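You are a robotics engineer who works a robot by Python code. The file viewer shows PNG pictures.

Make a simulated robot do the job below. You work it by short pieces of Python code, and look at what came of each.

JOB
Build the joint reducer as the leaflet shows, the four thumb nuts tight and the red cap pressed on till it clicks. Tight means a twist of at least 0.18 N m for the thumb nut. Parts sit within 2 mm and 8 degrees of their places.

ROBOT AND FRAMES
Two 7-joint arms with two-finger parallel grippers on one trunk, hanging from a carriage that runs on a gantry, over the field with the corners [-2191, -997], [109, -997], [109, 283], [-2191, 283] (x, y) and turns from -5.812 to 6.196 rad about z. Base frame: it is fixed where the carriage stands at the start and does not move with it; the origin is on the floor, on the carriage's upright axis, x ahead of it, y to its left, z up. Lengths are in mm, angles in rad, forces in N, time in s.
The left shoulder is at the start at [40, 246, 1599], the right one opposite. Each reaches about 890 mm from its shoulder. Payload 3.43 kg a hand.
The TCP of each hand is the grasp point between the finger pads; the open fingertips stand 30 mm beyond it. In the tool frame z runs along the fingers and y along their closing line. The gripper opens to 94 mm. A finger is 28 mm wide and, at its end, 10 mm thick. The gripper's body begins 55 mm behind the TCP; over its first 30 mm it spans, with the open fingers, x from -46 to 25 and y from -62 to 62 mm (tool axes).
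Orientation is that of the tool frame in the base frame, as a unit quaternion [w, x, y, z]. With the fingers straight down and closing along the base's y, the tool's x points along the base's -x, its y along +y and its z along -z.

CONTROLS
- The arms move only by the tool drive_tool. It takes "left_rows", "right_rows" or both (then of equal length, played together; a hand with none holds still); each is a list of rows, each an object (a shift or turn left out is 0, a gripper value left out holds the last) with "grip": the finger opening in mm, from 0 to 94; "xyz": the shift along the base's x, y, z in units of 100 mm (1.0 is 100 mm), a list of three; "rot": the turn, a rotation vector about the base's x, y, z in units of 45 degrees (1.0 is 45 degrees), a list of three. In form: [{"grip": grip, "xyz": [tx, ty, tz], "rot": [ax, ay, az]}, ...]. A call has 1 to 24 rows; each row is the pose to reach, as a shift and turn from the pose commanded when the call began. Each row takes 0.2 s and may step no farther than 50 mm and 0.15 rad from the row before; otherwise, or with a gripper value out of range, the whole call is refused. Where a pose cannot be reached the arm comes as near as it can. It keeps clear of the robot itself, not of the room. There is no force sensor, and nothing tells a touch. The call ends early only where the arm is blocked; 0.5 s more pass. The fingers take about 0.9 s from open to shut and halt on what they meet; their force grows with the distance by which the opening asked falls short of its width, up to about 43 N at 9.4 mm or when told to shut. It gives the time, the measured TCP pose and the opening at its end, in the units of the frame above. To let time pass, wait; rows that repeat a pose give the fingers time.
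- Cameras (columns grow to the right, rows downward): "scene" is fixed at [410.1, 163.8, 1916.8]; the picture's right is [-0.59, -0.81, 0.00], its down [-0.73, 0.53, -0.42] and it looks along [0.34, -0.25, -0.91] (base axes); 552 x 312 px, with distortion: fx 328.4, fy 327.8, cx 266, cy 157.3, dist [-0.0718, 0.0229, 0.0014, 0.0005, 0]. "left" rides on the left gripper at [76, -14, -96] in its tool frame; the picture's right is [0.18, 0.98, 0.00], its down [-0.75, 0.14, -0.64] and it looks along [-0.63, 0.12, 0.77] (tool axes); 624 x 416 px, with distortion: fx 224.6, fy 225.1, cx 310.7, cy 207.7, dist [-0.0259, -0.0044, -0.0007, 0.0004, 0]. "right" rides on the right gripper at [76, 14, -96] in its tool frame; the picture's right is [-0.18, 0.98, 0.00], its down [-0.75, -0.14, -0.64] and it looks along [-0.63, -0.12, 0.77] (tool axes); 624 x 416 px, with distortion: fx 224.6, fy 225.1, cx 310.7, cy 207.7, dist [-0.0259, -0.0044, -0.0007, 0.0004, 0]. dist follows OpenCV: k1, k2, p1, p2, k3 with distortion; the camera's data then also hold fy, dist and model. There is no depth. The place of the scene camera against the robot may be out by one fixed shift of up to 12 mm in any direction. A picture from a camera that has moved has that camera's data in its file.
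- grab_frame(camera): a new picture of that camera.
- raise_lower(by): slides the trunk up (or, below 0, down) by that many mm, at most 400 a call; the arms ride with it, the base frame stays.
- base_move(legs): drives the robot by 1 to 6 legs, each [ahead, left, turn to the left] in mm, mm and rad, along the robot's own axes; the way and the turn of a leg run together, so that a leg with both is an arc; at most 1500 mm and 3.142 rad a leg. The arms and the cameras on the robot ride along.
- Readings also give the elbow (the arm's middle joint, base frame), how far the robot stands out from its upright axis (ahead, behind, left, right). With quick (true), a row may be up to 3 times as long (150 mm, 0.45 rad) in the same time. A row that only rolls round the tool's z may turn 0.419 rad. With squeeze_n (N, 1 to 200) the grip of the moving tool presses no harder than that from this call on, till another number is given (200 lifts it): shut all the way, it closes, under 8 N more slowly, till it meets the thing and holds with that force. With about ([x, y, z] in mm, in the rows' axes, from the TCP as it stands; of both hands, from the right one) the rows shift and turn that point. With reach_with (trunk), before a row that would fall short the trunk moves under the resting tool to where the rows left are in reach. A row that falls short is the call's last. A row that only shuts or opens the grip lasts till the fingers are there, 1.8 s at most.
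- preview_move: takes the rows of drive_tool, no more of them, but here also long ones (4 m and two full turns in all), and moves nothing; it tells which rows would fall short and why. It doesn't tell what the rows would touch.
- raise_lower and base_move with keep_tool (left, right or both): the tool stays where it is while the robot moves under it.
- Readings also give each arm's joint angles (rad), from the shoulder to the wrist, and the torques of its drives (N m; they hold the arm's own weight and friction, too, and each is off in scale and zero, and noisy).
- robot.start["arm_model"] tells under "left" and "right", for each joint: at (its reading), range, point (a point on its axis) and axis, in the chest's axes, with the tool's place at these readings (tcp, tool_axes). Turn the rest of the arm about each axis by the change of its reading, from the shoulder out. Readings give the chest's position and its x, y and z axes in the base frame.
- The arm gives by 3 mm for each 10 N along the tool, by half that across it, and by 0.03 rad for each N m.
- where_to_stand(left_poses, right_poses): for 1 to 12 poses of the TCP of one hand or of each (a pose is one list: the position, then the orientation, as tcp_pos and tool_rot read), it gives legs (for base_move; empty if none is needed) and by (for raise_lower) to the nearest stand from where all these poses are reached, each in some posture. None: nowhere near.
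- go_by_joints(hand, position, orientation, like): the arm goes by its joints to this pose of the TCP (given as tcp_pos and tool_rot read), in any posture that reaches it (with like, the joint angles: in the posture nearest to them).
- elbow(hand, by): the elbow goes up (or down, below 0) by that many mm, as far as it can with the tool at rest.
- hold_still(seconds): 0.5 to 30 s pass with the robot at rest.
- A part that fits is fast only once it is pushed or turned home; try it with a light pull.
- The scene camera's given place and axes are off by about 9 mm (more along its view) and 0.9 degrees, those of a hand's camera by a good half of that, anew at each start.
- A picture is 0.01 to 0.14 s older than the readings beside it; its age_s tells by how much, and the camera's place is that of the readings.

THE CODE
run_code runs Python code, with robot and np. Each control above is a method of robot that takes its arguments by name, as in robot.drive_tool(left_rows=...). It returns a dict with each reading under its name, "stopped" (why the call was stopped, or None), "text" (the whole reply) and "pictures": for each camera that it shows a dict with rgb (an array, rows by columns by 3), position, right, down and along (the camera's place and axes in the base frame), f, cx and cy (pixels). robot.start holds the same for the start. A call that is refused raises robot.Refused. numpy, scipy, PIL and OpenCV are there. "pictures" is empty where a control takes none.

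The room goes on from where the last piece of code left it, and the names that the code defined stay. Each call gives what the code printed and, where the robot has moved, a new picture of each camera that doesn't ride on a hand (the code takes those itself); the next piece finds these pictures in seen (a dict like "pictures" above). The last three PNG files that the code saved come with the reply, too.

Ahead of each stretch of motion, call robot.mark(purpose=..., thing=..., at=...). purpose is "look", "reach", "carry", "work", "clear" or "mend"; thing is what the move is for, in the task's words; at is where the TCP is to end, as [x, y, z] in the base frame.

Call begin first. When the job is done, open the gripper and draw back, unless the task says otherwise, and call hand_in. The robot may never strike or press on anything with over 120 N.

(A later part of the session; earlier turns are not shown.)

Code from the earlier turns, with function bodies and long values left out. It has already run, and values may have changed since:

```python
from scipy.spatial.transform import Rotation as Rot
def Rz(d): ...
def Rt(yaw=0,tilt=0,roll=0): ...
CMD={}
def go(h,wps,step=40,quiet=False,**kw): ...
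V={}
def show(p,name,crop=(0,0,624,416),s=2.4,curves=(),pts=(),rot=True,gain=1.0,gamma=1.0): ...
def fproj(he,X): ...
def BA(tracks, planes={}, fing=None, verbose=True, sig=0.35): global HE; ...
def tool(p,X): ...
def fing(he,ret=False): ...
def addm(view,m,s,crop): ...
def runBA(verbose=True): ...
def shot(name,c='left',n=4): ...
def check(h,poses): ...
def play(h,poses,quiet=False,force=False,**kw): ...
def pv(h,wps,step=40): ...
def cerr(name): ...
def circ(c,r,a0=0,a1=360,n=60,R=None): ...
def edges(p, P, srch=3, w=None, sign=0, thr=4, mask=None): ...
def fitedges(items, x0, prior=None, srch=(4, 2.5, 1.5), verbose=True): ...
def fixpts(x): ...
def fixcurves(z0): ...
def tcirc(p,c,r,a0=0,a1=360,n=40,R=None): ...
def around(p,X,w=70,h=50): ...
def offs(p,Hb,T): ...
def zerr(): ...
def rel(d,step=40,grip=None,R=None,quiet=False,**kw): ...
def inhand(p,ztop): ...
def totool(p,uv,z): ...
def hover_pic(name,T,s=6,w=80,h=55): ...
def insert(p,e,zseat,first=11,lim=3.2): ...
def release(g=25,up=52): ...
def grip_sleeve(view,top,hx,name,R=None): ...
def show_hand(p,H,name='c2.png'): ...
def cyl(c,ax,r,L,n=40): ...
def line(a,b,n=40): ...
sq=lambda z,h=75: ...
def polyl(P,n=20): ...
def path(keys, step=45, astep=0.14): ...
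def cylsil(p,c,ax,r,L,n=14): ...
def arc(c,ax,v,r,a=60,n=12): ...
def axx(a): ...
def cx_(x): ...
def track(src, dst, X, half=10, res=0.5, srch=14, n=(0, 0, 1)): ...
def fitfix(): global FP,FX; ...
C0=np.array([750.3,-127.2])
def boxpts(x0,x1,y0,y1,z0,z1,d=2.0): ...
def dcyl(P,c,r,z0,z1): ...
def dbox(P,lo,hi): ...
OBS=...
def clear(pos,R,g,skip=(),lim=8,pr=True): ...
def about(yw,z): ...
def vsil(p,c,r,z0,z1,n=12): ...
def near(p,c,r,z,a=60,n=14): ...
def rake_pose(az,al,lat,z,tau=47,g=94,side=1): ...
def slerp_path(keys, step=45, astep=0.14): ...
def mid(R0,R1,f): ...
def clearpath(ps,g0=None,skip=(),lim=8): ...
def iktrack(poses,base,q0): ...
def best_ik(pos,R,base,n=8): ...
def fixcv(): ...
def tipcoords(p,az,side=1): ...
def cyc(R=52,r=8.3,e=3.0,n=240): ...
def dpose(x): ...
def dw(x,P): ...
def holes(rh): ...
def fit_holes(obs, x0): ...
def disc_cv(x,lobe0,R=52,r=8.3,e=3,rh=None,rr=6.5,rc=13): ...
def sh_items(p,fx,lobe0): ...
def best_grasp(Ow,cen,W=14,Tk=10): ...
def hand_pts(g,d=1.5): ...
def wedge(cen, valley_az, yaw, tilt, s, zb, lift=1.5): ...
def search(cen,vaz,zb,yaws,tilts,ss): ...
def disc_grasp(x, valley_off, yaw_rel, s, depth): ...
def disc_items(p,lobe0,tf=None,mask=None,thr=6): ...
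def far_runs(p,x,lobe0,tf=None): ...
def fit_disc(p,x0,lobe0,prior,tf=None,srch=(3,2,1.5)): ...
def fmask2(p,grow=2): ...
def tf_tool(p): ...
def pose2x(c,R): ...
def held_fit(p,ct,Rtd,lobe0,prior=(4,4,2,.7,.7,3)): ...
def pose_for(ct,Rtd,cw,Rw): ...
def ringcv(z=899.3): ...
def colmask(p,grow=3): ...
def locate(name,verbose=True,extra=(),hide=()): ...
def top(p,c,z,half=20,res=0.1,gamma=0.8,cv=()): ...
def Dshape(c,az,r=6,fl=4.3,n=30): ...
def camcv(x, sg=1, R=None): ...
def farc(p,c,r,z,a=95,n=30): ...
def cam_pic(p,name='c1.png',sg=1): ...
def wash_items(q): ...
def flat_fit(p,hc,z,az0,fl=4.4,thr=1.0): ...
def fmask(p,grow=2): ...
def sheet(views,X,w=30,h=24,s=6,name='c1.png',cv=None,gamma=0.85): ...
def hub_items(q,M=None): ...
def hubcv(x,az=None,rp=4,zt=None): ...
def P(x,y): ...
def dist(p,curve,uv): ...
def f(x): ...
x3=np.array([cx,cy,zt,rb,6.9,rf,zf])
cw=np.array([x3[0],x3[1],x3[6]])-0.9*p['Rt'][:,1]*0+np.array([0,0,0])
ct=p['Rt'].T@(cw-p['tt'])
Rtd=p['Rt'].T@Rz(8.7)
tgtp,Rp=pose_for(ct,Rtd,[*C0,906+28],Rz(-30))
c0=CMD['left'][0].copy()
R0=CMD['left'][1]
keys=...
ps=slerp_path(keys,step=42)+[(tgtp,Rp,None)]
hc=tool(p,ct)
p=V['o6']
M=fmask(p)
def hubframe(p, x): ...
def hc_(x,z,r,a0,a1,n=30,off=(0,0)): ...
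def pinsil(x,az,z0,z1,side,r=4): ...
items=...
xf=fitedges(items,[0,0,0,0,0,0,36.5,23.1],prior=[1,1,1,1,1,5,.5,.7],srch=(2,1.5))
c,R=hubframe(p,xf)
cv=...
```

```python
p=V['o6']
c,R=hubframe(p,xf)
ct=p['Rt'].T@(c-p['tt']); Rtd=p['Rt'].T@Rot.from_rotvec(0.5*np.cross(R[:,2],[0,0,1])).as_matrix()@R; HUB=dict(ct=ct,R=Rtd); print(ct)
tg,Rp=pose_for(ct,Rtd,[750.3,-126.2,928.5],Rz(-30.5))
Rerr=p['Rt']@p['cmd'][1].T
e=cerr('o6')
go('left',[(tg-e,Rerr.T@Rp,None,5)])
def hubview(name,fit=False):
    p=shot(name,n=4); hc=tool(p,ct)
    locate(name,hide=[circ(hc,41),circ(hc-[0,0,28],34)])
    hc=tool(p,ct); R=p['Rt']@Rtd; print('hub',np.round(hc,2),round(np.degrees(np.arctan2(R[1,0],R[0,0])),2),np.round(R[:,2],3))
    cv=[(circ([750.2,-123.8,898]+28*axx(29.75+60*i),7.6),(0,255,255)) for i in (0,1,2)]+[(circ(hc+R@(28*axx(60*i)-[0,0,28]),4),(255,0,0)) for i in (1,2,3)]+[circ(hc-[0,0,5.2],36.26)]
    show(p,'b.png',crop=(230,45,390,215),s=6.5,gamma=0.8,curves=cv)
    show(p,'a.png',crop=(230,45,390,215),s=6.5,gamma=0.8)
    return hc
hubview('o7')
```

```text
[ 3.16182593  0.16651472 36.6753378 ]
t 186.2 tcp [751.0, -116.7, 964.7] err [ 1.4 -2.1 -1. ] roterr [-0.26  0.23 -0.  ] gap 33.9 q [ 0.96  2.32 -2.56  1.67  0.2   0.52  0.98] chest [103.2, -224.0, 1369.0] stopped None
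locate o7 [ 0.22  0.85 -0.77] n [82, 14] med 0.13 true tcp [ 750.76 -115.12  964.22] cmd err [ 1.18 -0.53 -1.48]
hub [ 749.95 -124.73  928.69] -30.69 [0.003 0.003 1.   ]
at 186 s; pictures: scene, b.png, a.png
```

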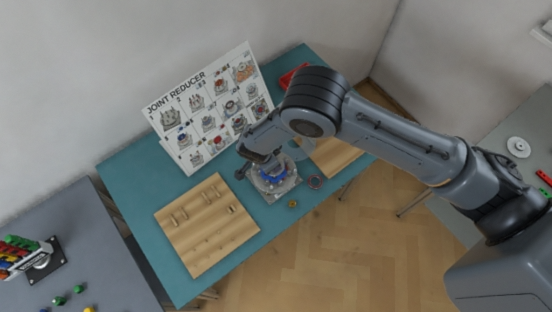

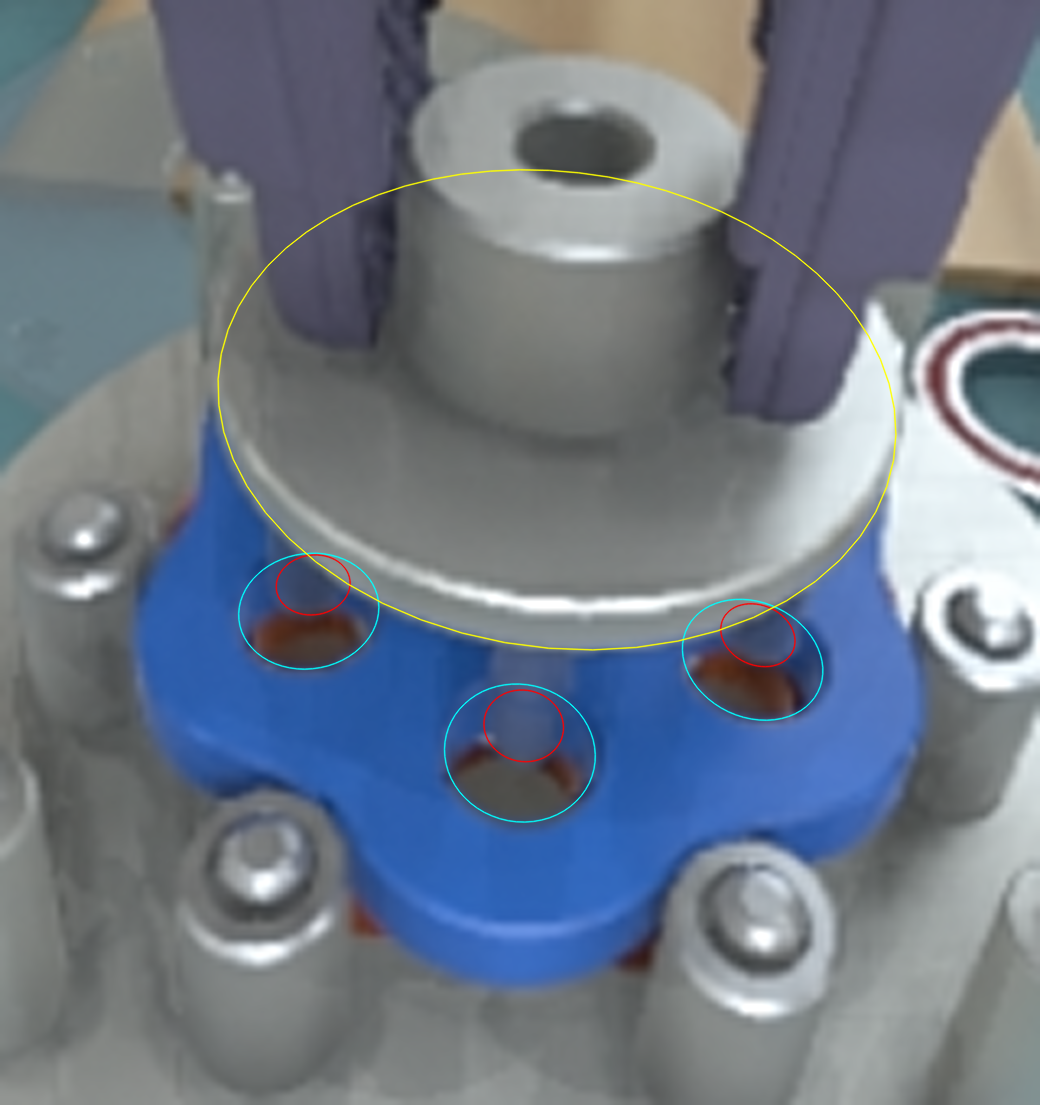

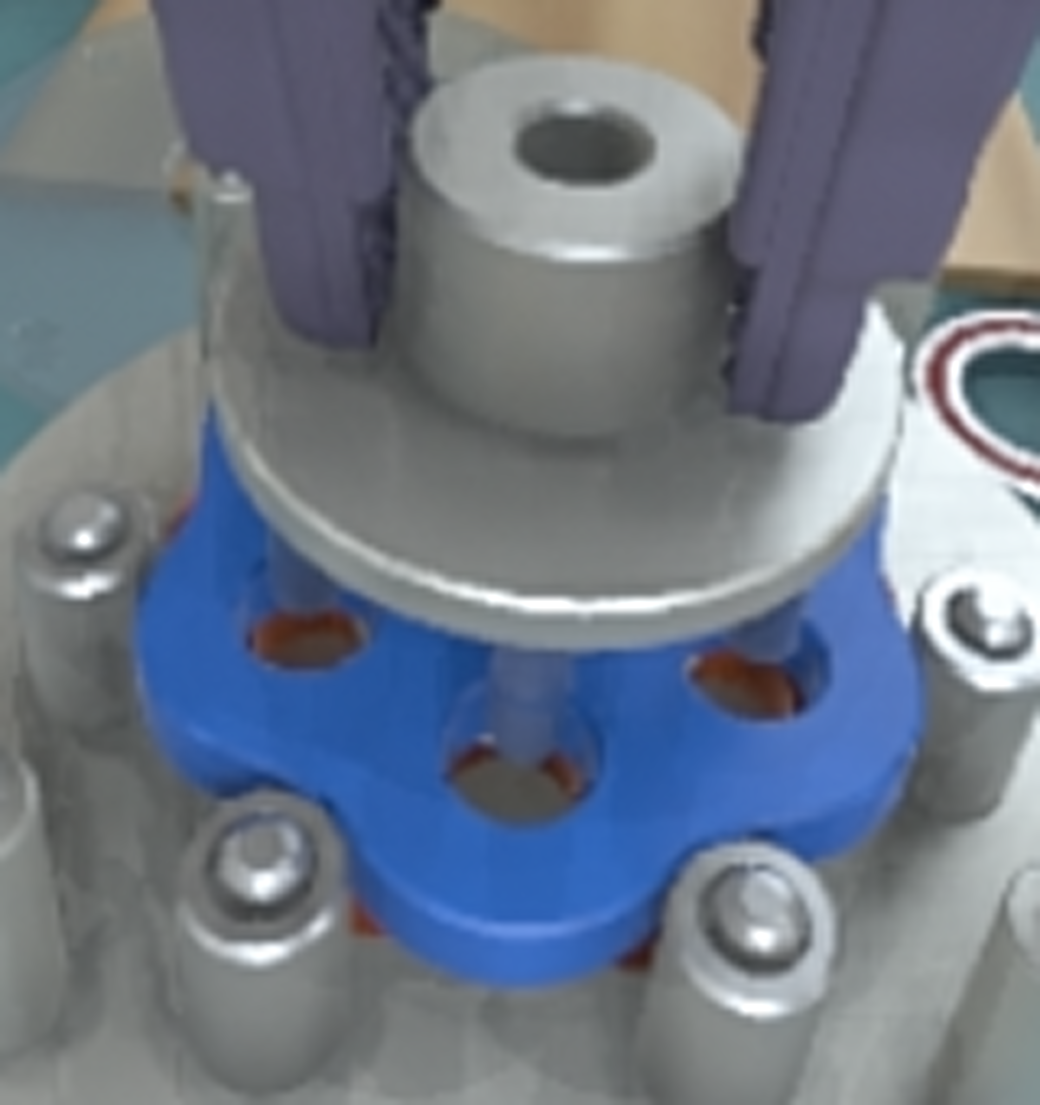

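```python
c0=CMD['left'][0].copy()
go('left',[(c0+[0.2,-0.8,-4.5],None,None,5),(c0+[0.3,-2.4,-9],None,None,5)])
hubview('o8')
```

```text
t 187.1 tcp [751.2, -119.2, 956.8] err [ 1.3 -2.2  0.1] roterr [-0.26  0.23 -0.  ] gap 33.9 q [ 1.    2.33 -2.56  1.66  0.15  0.51  0.96] chest [103.1, -224.7, 1369.5] stopped None
locate o8 [-0.07  0.58 -0.6 ] n [84, 17] med 0.15 true tcp [ 751.21 -118.18  956.67] cmd err [ 1.32 -1.19 -0.03]
hub [ 750.39 -127.77  921.14] -30.7 [0.003 0.003 1.   ]
at 187 s; pictures: scene, b.png, a.png
```

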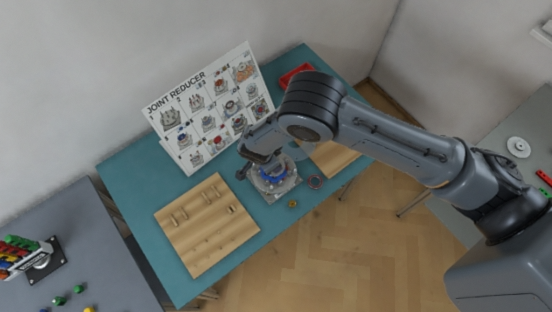

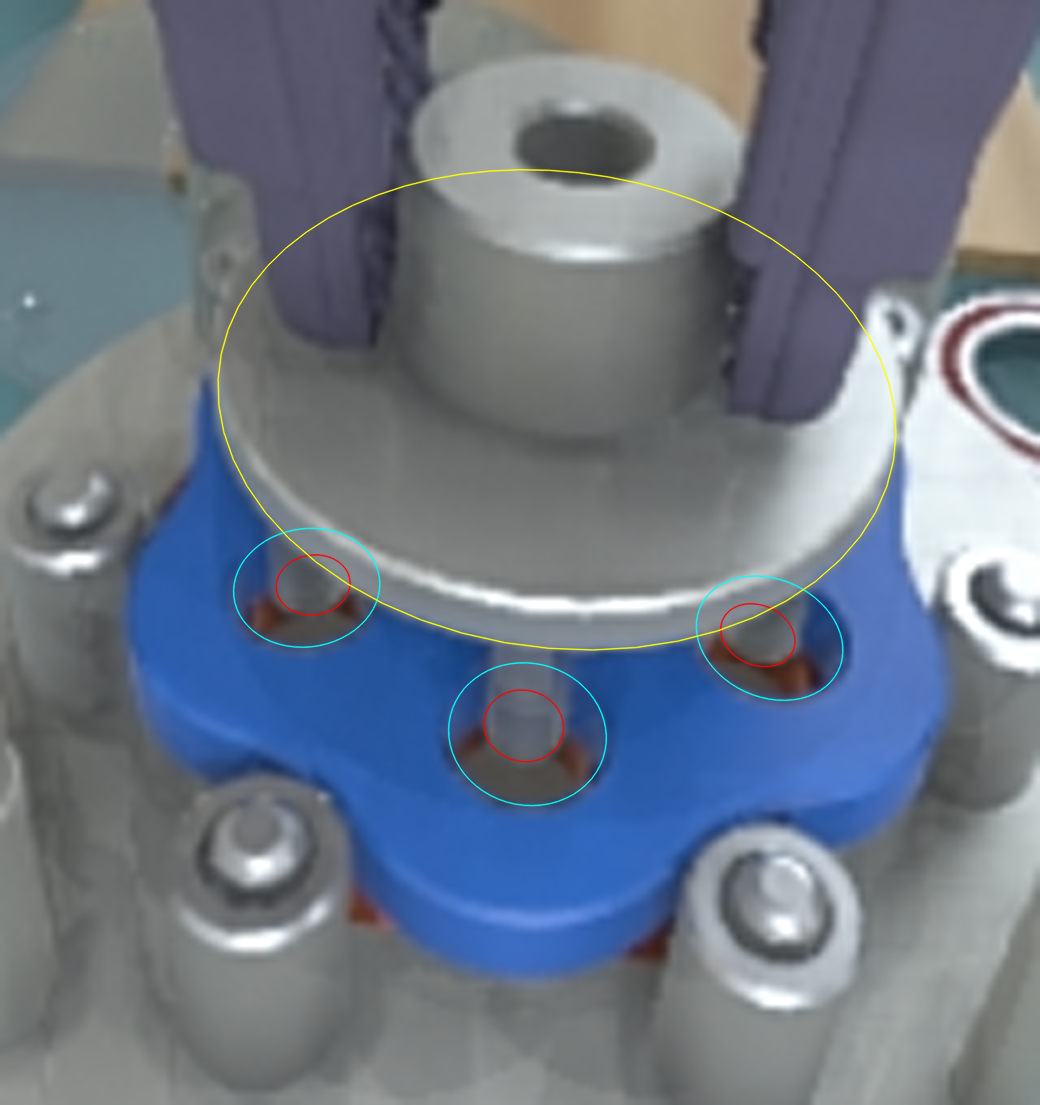

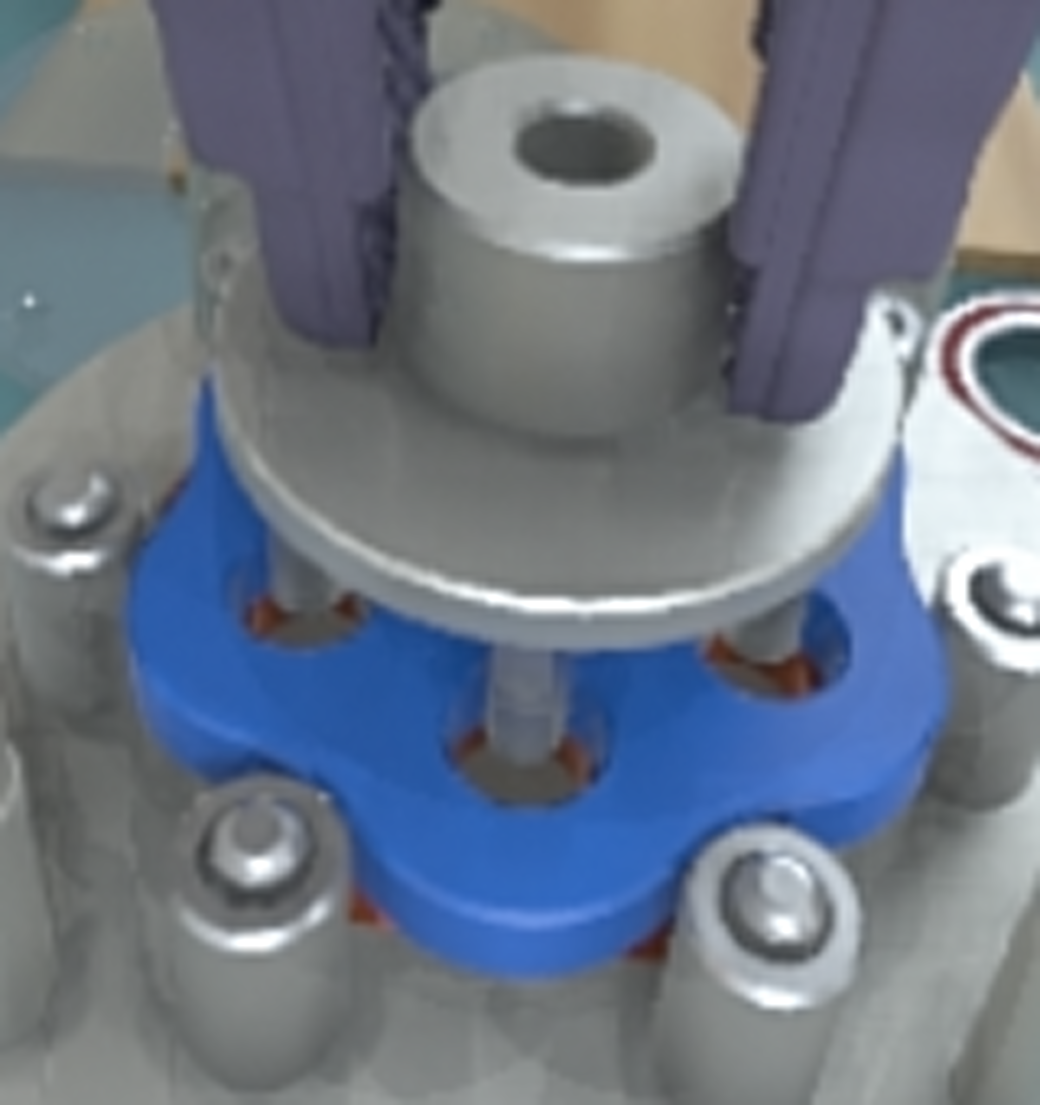

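```python
rel([0,0.3,-10],step=4)
print('zerr',zerr())
if zerr()<2.5:
    rel([0,0,-8],step=4); print('zerr',zerr())
hubview('o9')
```

```text
t 188.2 tcp [749.9, -118.3, 947.0] err [ 0.  -1.6  0.3] roterr [-0.26  0.23 -0.  ] gap 33.9 q [ 1.08  2.35 -2.56  1.63  0.08  0.51  0.91] chest [103.5, -223.6, 1372.1] stopped None
zerr 0.3003349064667873
t 189.0 tcp [751.1, -118.2, 946.1] err [ 1.2 -1.5  7.4] roterr [-0.36  0.14 -0.07] gap 33.9 q [ 1.1   2.38 -2.55  1.63  0.03  0.52  0.88] chest [103.9, -224.2, 1370.9] stopped None
zerr 7.40033490646681
locate o9 [ 0.74  0.48 -0.57] n [81, 27] med 0.13 true tcp [ 751.39 -116.71  946.13] cmd err [ 1.51 -0.02  7.43]
hub [ 750.59 -126.39  910.62] -30.76 [0.002 0.005 1.   ]
at 189 s; pictures: scene, b.png, a.png
```

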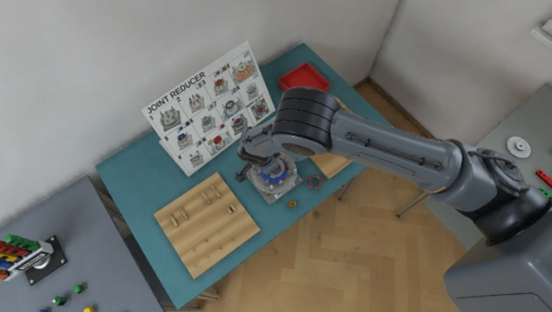

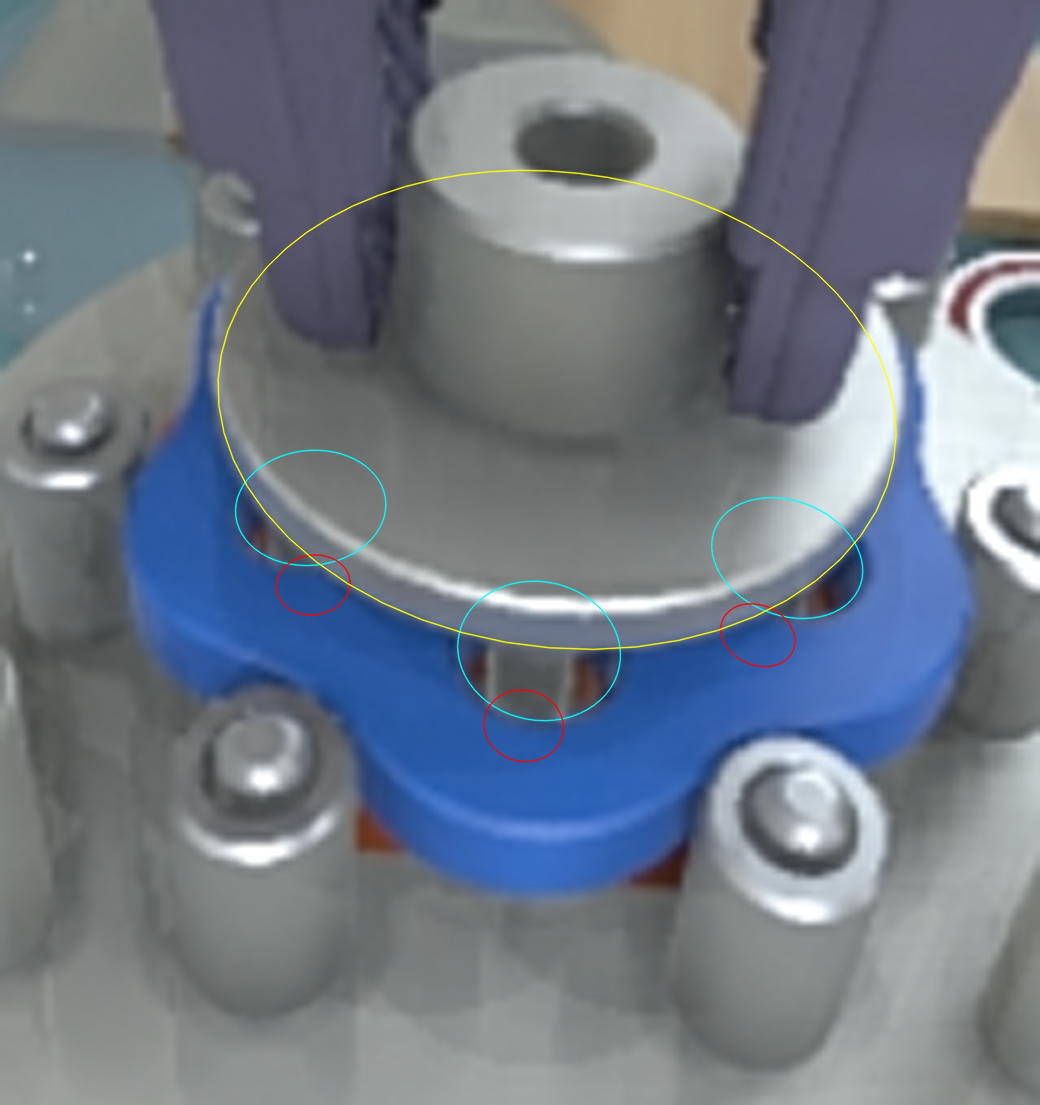

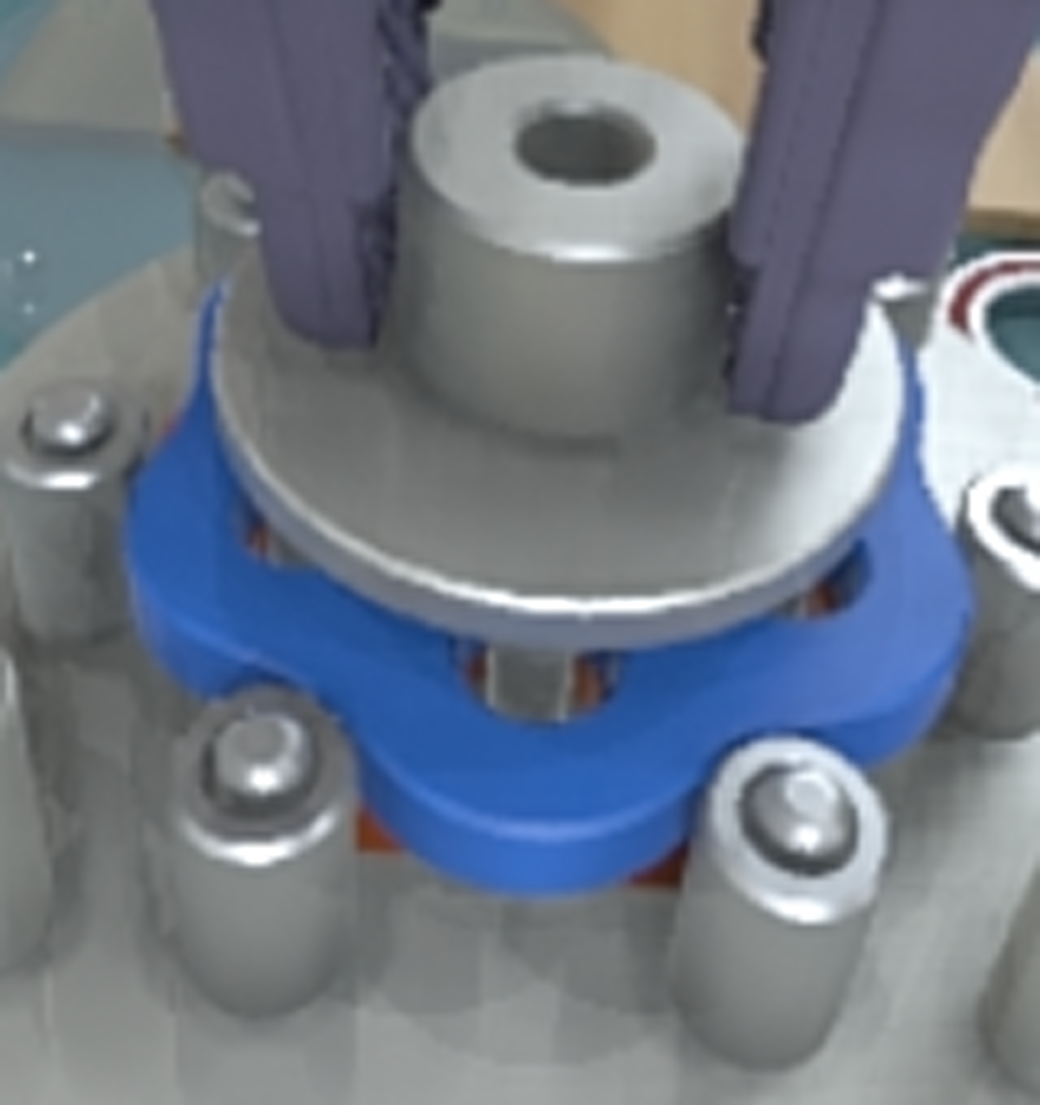

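```python
c0=CMD['left'][0].copy()
go('left',[(c0+[0,-0.5,5.5],None,None,6),(c0+[-0.2,-3.0,5.5],None,None,3),(c0+[-0.2,-3.0,1.5],None,None,4)])
print('zerr',zerr())
hubview('o10')
```

```text
t 190.1 tcp [750.2, -121.4, 941.8] err [ 0.5 -1.7  1.6] roterr [-0.17  0.3  -0.02] gap 33.9 q [ 1.11  2.37 -2.55  1.63  0.02  0.51  0.88] chest [103.4, -224.1, 1370.7] stopped None
zerr 1.6003349064667418
locate o10 [ 1.34  1.08 -0.22] n [81, 22] med 0.15 true tcp [ 751.37 -119.79  941.73] cmd err [ 1.69 -0.1   1.53]
hub [ 750.45 -129.34  906.19] -30.7 [0.006 0.002 1.   ]
at 190 s; pictures: scene, b.png, a.png
```

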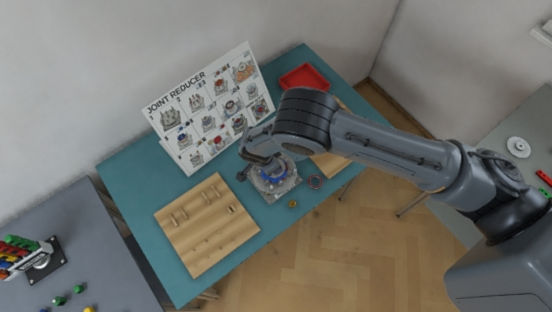

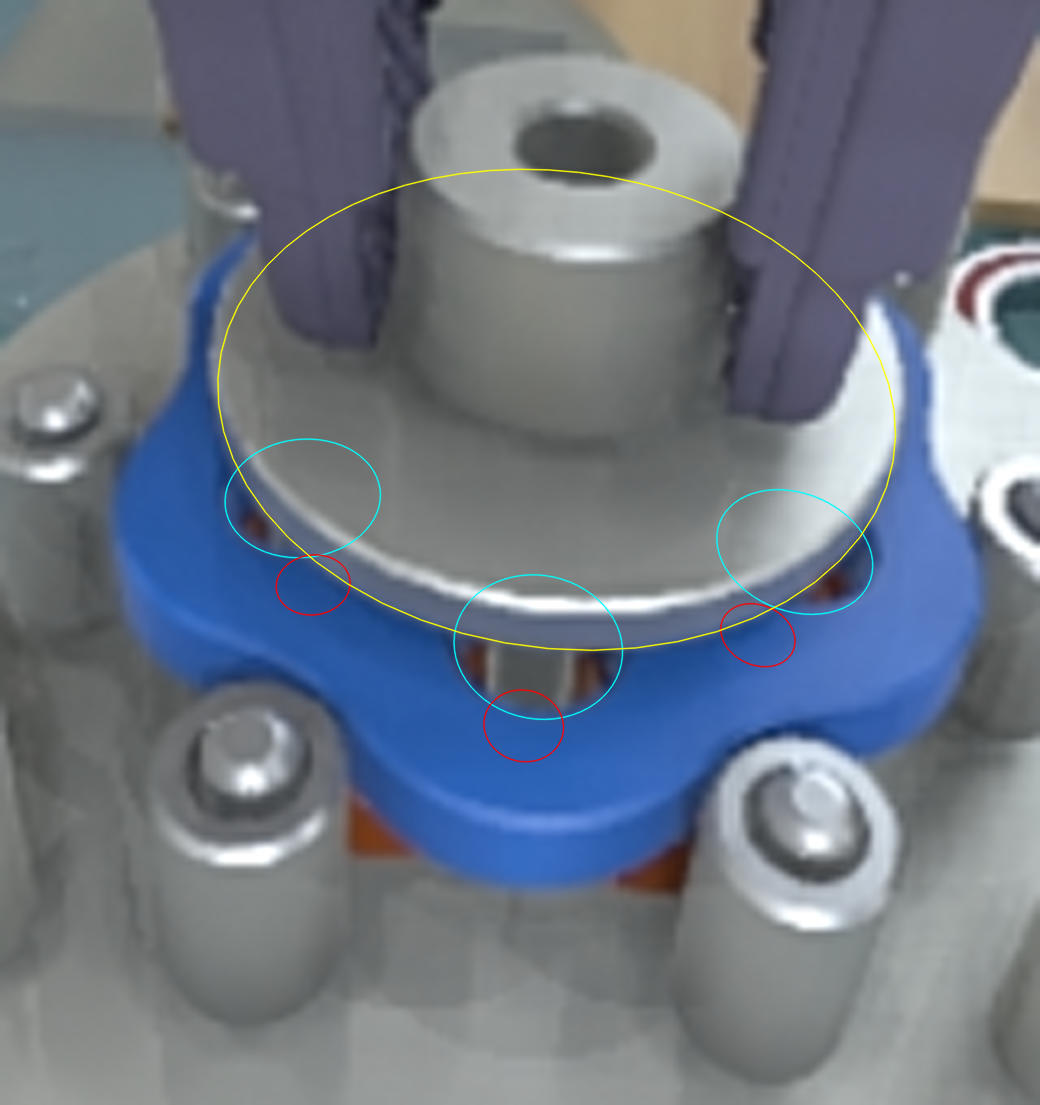

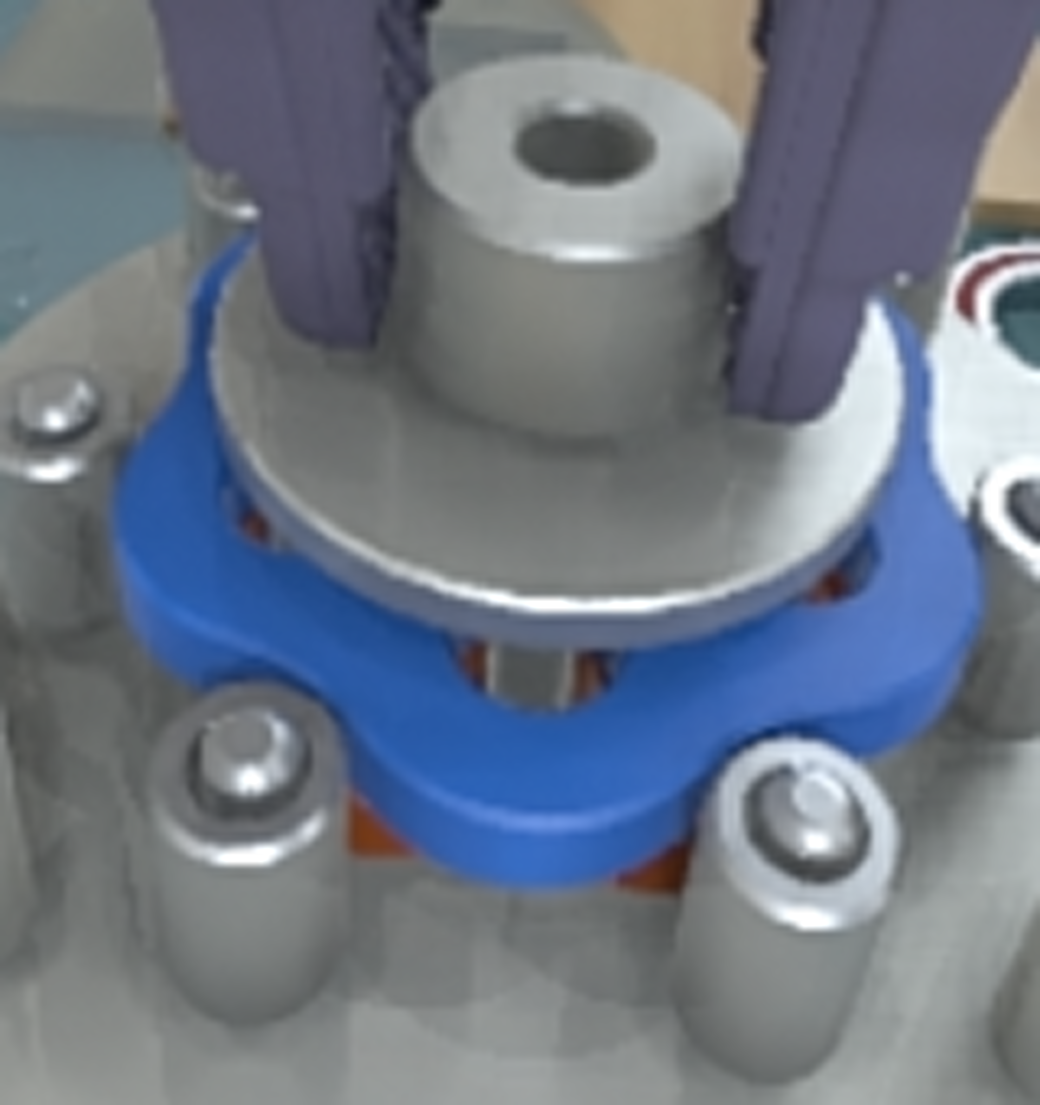

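```python
robot.mark(purpose='work',thing='output hub',at=[750.2,-121.4,936.0])
rel([0,0,-9],step=4)
print('zerr',zerr())
hubview('o11')
```

```text
t 191.0 tcp [751.3, -120.2, 939.2] err [ 1.6 -0.5  8. ] roterr [-0.66  0.47 -0.13] gap 33.9 q [ 1.14  2.38 -2.54  1.62 -0.01  0.51  0.86] chest [103.8, -224.5, 1369.0] stopped None
zerr 8.000334906466833
locate o11 [ 0.49  0.38 -1.23] n [81, 26] med 0.16 true tcp [ 751.51 -119.33  938.21] cmd err [1.82 0.36 7.01]
hub [ 750.47 -129.14  902.74] -30.85 [0.009 0.009 1.   ]
at 191 s; pictures: scene, b.png, a.png
```

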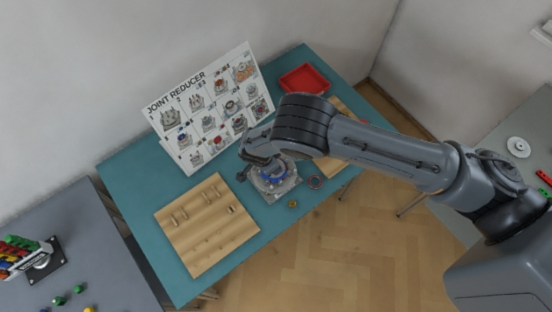

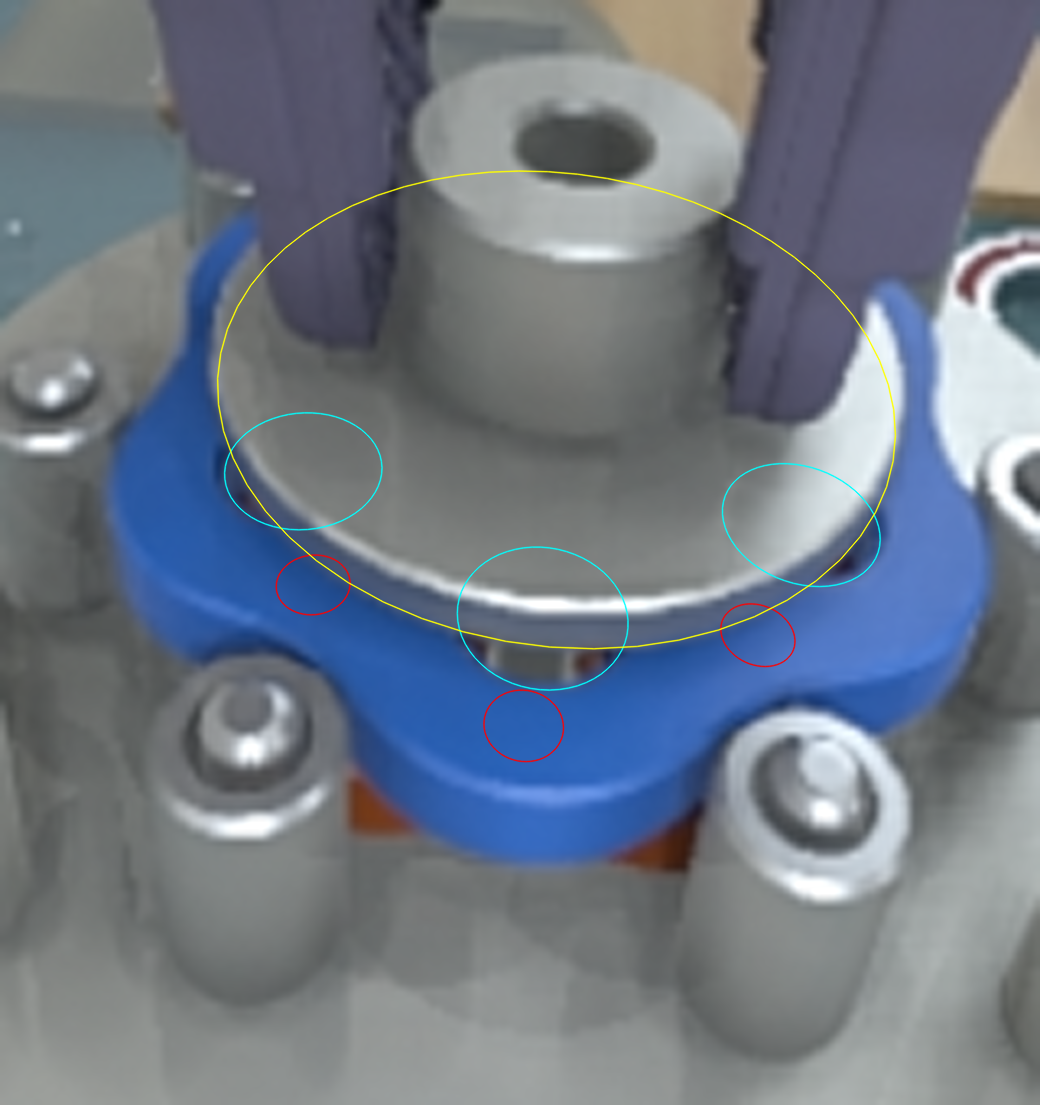

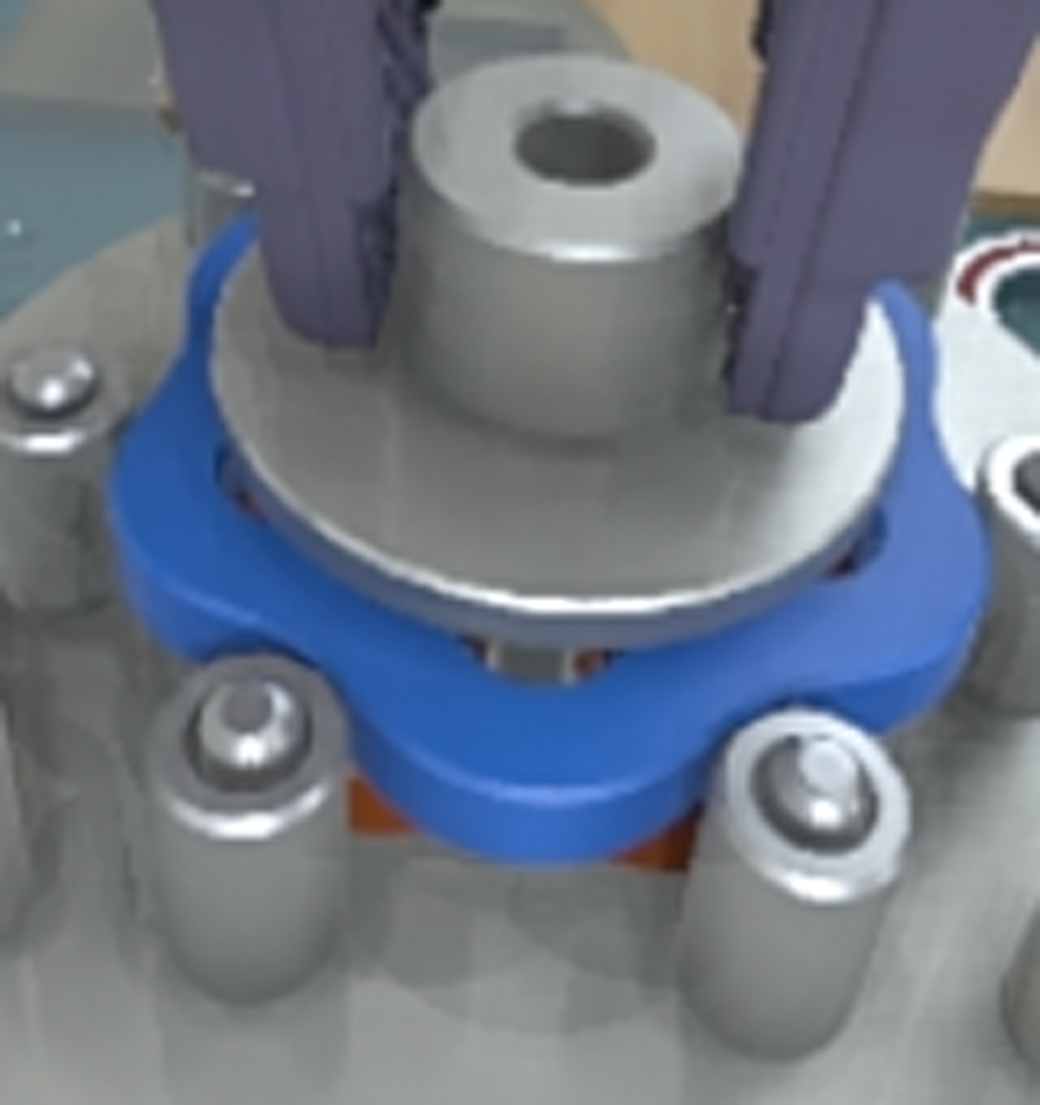

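```python
for nm in ['o6','o7','o8']:
    print(nm, V[nm]['position'])
p=V['o6']
cr=around(p,[647,-232,826],32,24); print(cr)
show(p,'a.png',crop=cr,s=14,gamma=0.9,curves=[circ([647,-232,826],26),circ([647,-232,826],17.5)])
print([k for k in V.keys()])
print(list(OBS.keys()))
```

```text
o6 [ 756.20616661   -8.9613246  1035.51018995]
o7 [ 752.86856486   -4.46926549 1032.30961428]
o8 [ 753.34671955   -7.54972789 1024.79118344]
(196, 123, 260, 171)
['L0', 'R0', 'a0', 'a1', 'a2', 'a3', 'a4', 'a5', 'S0', 'b0', 'b1', 'b2', 'b3', 'b4', 'b5', 'c0', 'c1', 'c2', 'd0', 'd1', 'd2', 'd3', 'e0', 'e1', 'e2', 'e3', 'f0', 'f1', 'f2', 'f3', 'g0', 'g1', 'g2', 'g3', 'g4', 'g5', 'h0', 'h1', 'h2', 'h3', 'i0', 'i1', 'i2', 'i3', 'j0', 'j1', 'j2', 'j3', 'j4', 'j5', 'j6', 'j7', 'k0', 'k1', 'k2', 'k3', 'k4', 'k5', 'k6', 'l0', 'l1', 'l2', 'l3', 'l4', 'l5', 'm0', 'm1', 'm2', 'm3', 'm4', 'm5', 'm6', 'n0', 'n1', 'n2', 'n3', 'n4', 'n5', 'n6', 'r1', 'o0', 'o1', 'o2', 'o3', 'o4', 'o5', 'o6', 'o7', 'o8', 'o9', 'o10', 'o11']
['table', 'square', 'pedestal', 'plate', 'shaft', 'boardL', 'leaflet', 'post0', 'screw0', 'post1', 'screw1', 'post2', 'screw2', 'post3', 'screw3', 'pin0', 'pin1', 'pin2', 'pin3', 'pin4', 'pin5', 'pin6', 'nutA']
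at 191 s; pictures: a.png
```

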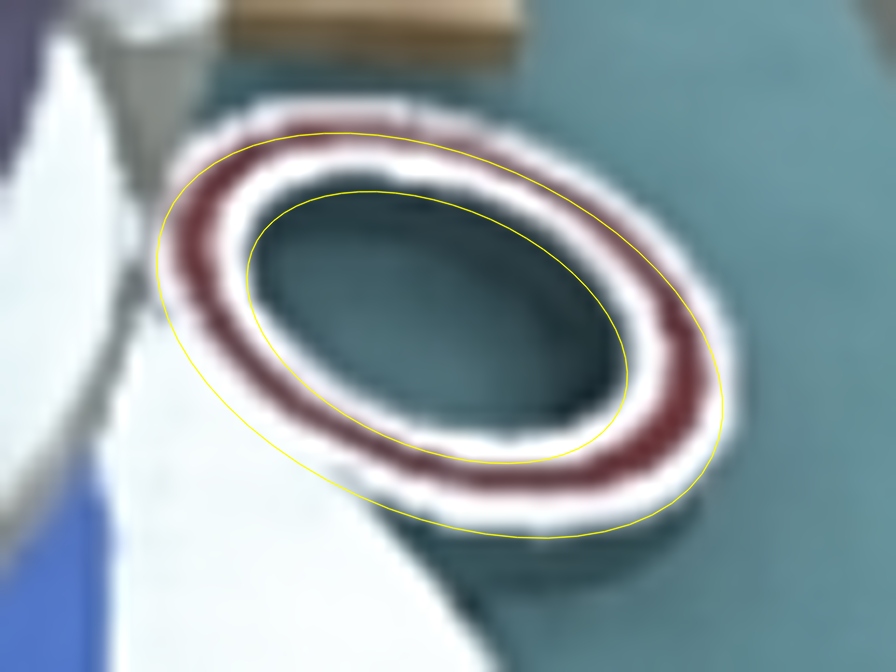

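```python
p=V['o6']
xb=fitedges([(p,lambda x:farc(p,x,x[2],829-.3,70),dict(thr=10)),(p,lambda x:circ([x[0],x[1],829],x[3],n=30),dict(thr=15,w=[1,1,1],sign=1)),(p,lambda x:circ([x[0],x[1],829],x[2],110,200,n=12),dict(thr=15,w=[1,1,1],sign=-1))],[647,-232,26.5,17.3],srch=(2,1.5))
show(p,'a.png',crop=cr,s=14,gamma=0.9,curves=[circ([xb[0],xb[1],829],xb[2]),circ([xb[0],xb[1],829],xb[3]),circ([xb[0],xb[1],819],xb[2])])
def sdcyl(c,r,z0,z1):
    def f(W):
        a=np.hypot(W[:,0]-c[0],W[:,1]-c[1])-r; b=np.maximum(z0-W[:,2],W[:,2]-z1)
        return np.where((a>0)&(b>0),np.hypot(a,b),np.maximum(a,b))
    return f
def sdbox(lo,hi):
    lo=np.array(lo,float);hi=np.array(hi,float)
    def f(W):
        q=np.maximum(lo-W,W-hi); return np.linalg.norm(np.maximum(q,0),axis=1)+np.minimum(q.max(1),0)
    return f
OBS['boss']=sdcyl(C0,17.6,900,929.5); OBS['flange']=sdcyl(C0,37,898,905.5); OBS['discs']=sdcyl(C0,52,875,898); OBS['boardR']=sdbox([622,-540,815],[888,-273,827.5])
for yaw in (-110,-100,-90,-80,-70,-60):
    print(yaw,end=' '); clear([xb[0],xb[1],850.5],Rt(yaw,0),70,skip=('table',),lim=25)
```

```text
fit [ 647.69 -232.3    27.88   17.2 ] n [24, 30, 12] med 0.25
-110 [ 647.7 -232.3  850.5] 70 [(9.4, 'cam', 'post3'), (12.1, 'f+', 'boardR')]
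-100 [ 647.7 -232.3  850.5] 70 [(19.1, 'f+', 'boardR'), (20.7, 'cam', 'post3'), (22.4, 'f+', 'square'), (23.7, 'body', 'post3')]
-90 [ 647.7 -232.3  850.5] 70 [(16.1, 'f+', 'square'), (16.4, 'body', 'post3'), (21.3, 'f+', 'screw3'), (23.4, 'f+', 'plate')]
-80 [ 647.7 -232.3  850.5] 70 [(8.5, 'f+', 'square'), (9.8, 'body', 'post3'), (14.2, 'f+', 'screw3'), (16.9, 'f+', 'plate'), (21.8, 'f-', 'boardR')]
-70 [ 647.7 -232.3  850.5] 70 [(1.6, 'f+', 'square'), (6.2, 'body', 'post3'), (6.8, 'f+', 'screw3'), (12.6, 'f+', 'plate'), (15.5, 'f-', 'boardR'), (17.8, 'f+', 'post3'), (23.3, 'body', 'pin6')]
-60 [ 647.7 -232.3  850.5] 70 [(-3.4, 'f+', 'square'), (2.9, 'f+', 'screw3'), (6.7, 'body', 'post3'), (8.4, 'f-', 'boardR'), (10.9, 'f+', 'plate'), (13.9, 'f+', 'post3'), (21.7, 'body', 'pin6')]
at 191 s; pictures: a.png
```

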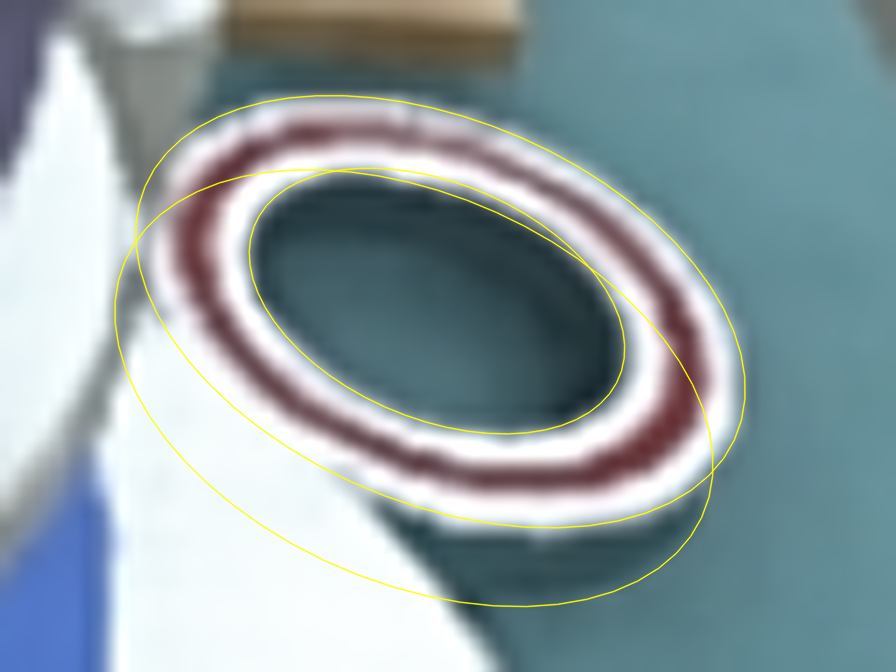

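```python
c0=CMD['left'][0].copy(); R0=CMD['left'][1]
robot.mark(purpose='clear',thing='output hub',at=[748.0,-118.0,978.0])
go('left',[(c0+[0,0,6],None,None,6),(c0+[0,0,6],None,54),(c0+[0,2,46],None,54,25)])
p=shot('o12'); locate('o12')
Rb=Rt(-96,0)
pre=np.array([xb[0],xb[1],880.])
keys=[(CMD['left'][0],R0,54),(np.array([715,-160,985.]),mid(R0,Rb,.4),62),(np.array([660,-222,960.]),mid(R0,Rb,.95),70),(pre+[0,0,35],Rb,70),(pre,Rb,70)]
ps=slerp_path(keys,step=40)
clearpath(ps,54,lim=12); print(check('left',ps))
hc=np.array([*C0,905])
show(p,'b.png',crop=(200,75,420,285),s=5,gamma=0.8,curves=[circ(hc,36),circ(hc+[0,0,23.5],17.3)])
```

```text
t 192.7 tcp [749.8, -119.6, 978.3] err [ 0.1 -1.9  1.1] roterr [ 0.08  0.19 -0.08] gap 53.6 q [ 1.01  2.44 -2.44  1.7  -0.02  0.53  0.87] chest [102.7, -224.5, 1369.9] stopped None
locate o12 [ 1.03  1.12 -0.07] n [135, 8] med 0.15 true tcp [ 750.64 -118.36  978.07] cmd err [ 0.96 -0.67  0.87]
True
at 193 s; pictures: scene, b.png
```

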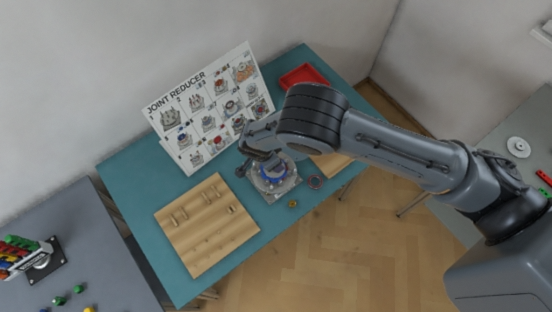

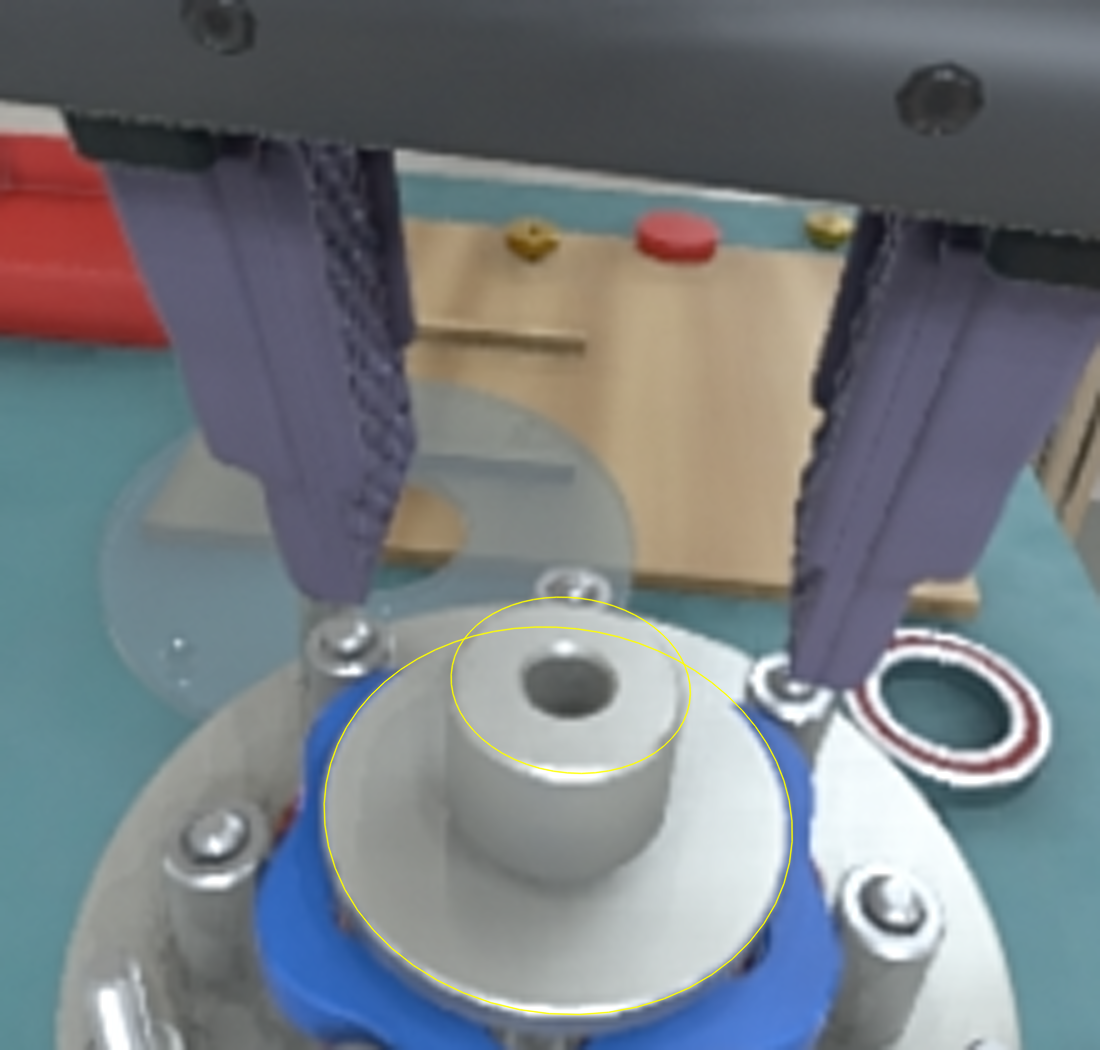

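```python
robot.mark(purpose='reach',thing='bearing',at=[float(xb[0]),float(xb[1]),850.5])
play('left',ps)
p=shot('p1')
show(p,'a.png',s=2)
cr=around(p,[xb[0],xb[1],825],62,56)
show(p,'b.png',crop=cr,s=8,gamma=0.9,curves=[circ([xb[0],xb[1],829],27.5),circ([xb[0],xb[1],829],17.5),circ([xb[0],xb[1],819],27.5)])
```

```text
t 194.5 tcp [650.2, -233.6, 882.0] err [ 2.5 -1.3  2. ] roterr [ 0.16 -0.01  0.16] gap 70.4 q [ 0.82  1.97 -2.28  2.02 -0.14 -0.17  1.26] chest [102.5, -223.7, 1370.7] stopped None
at 195 s; pictures: scene, a.png, b.png
```

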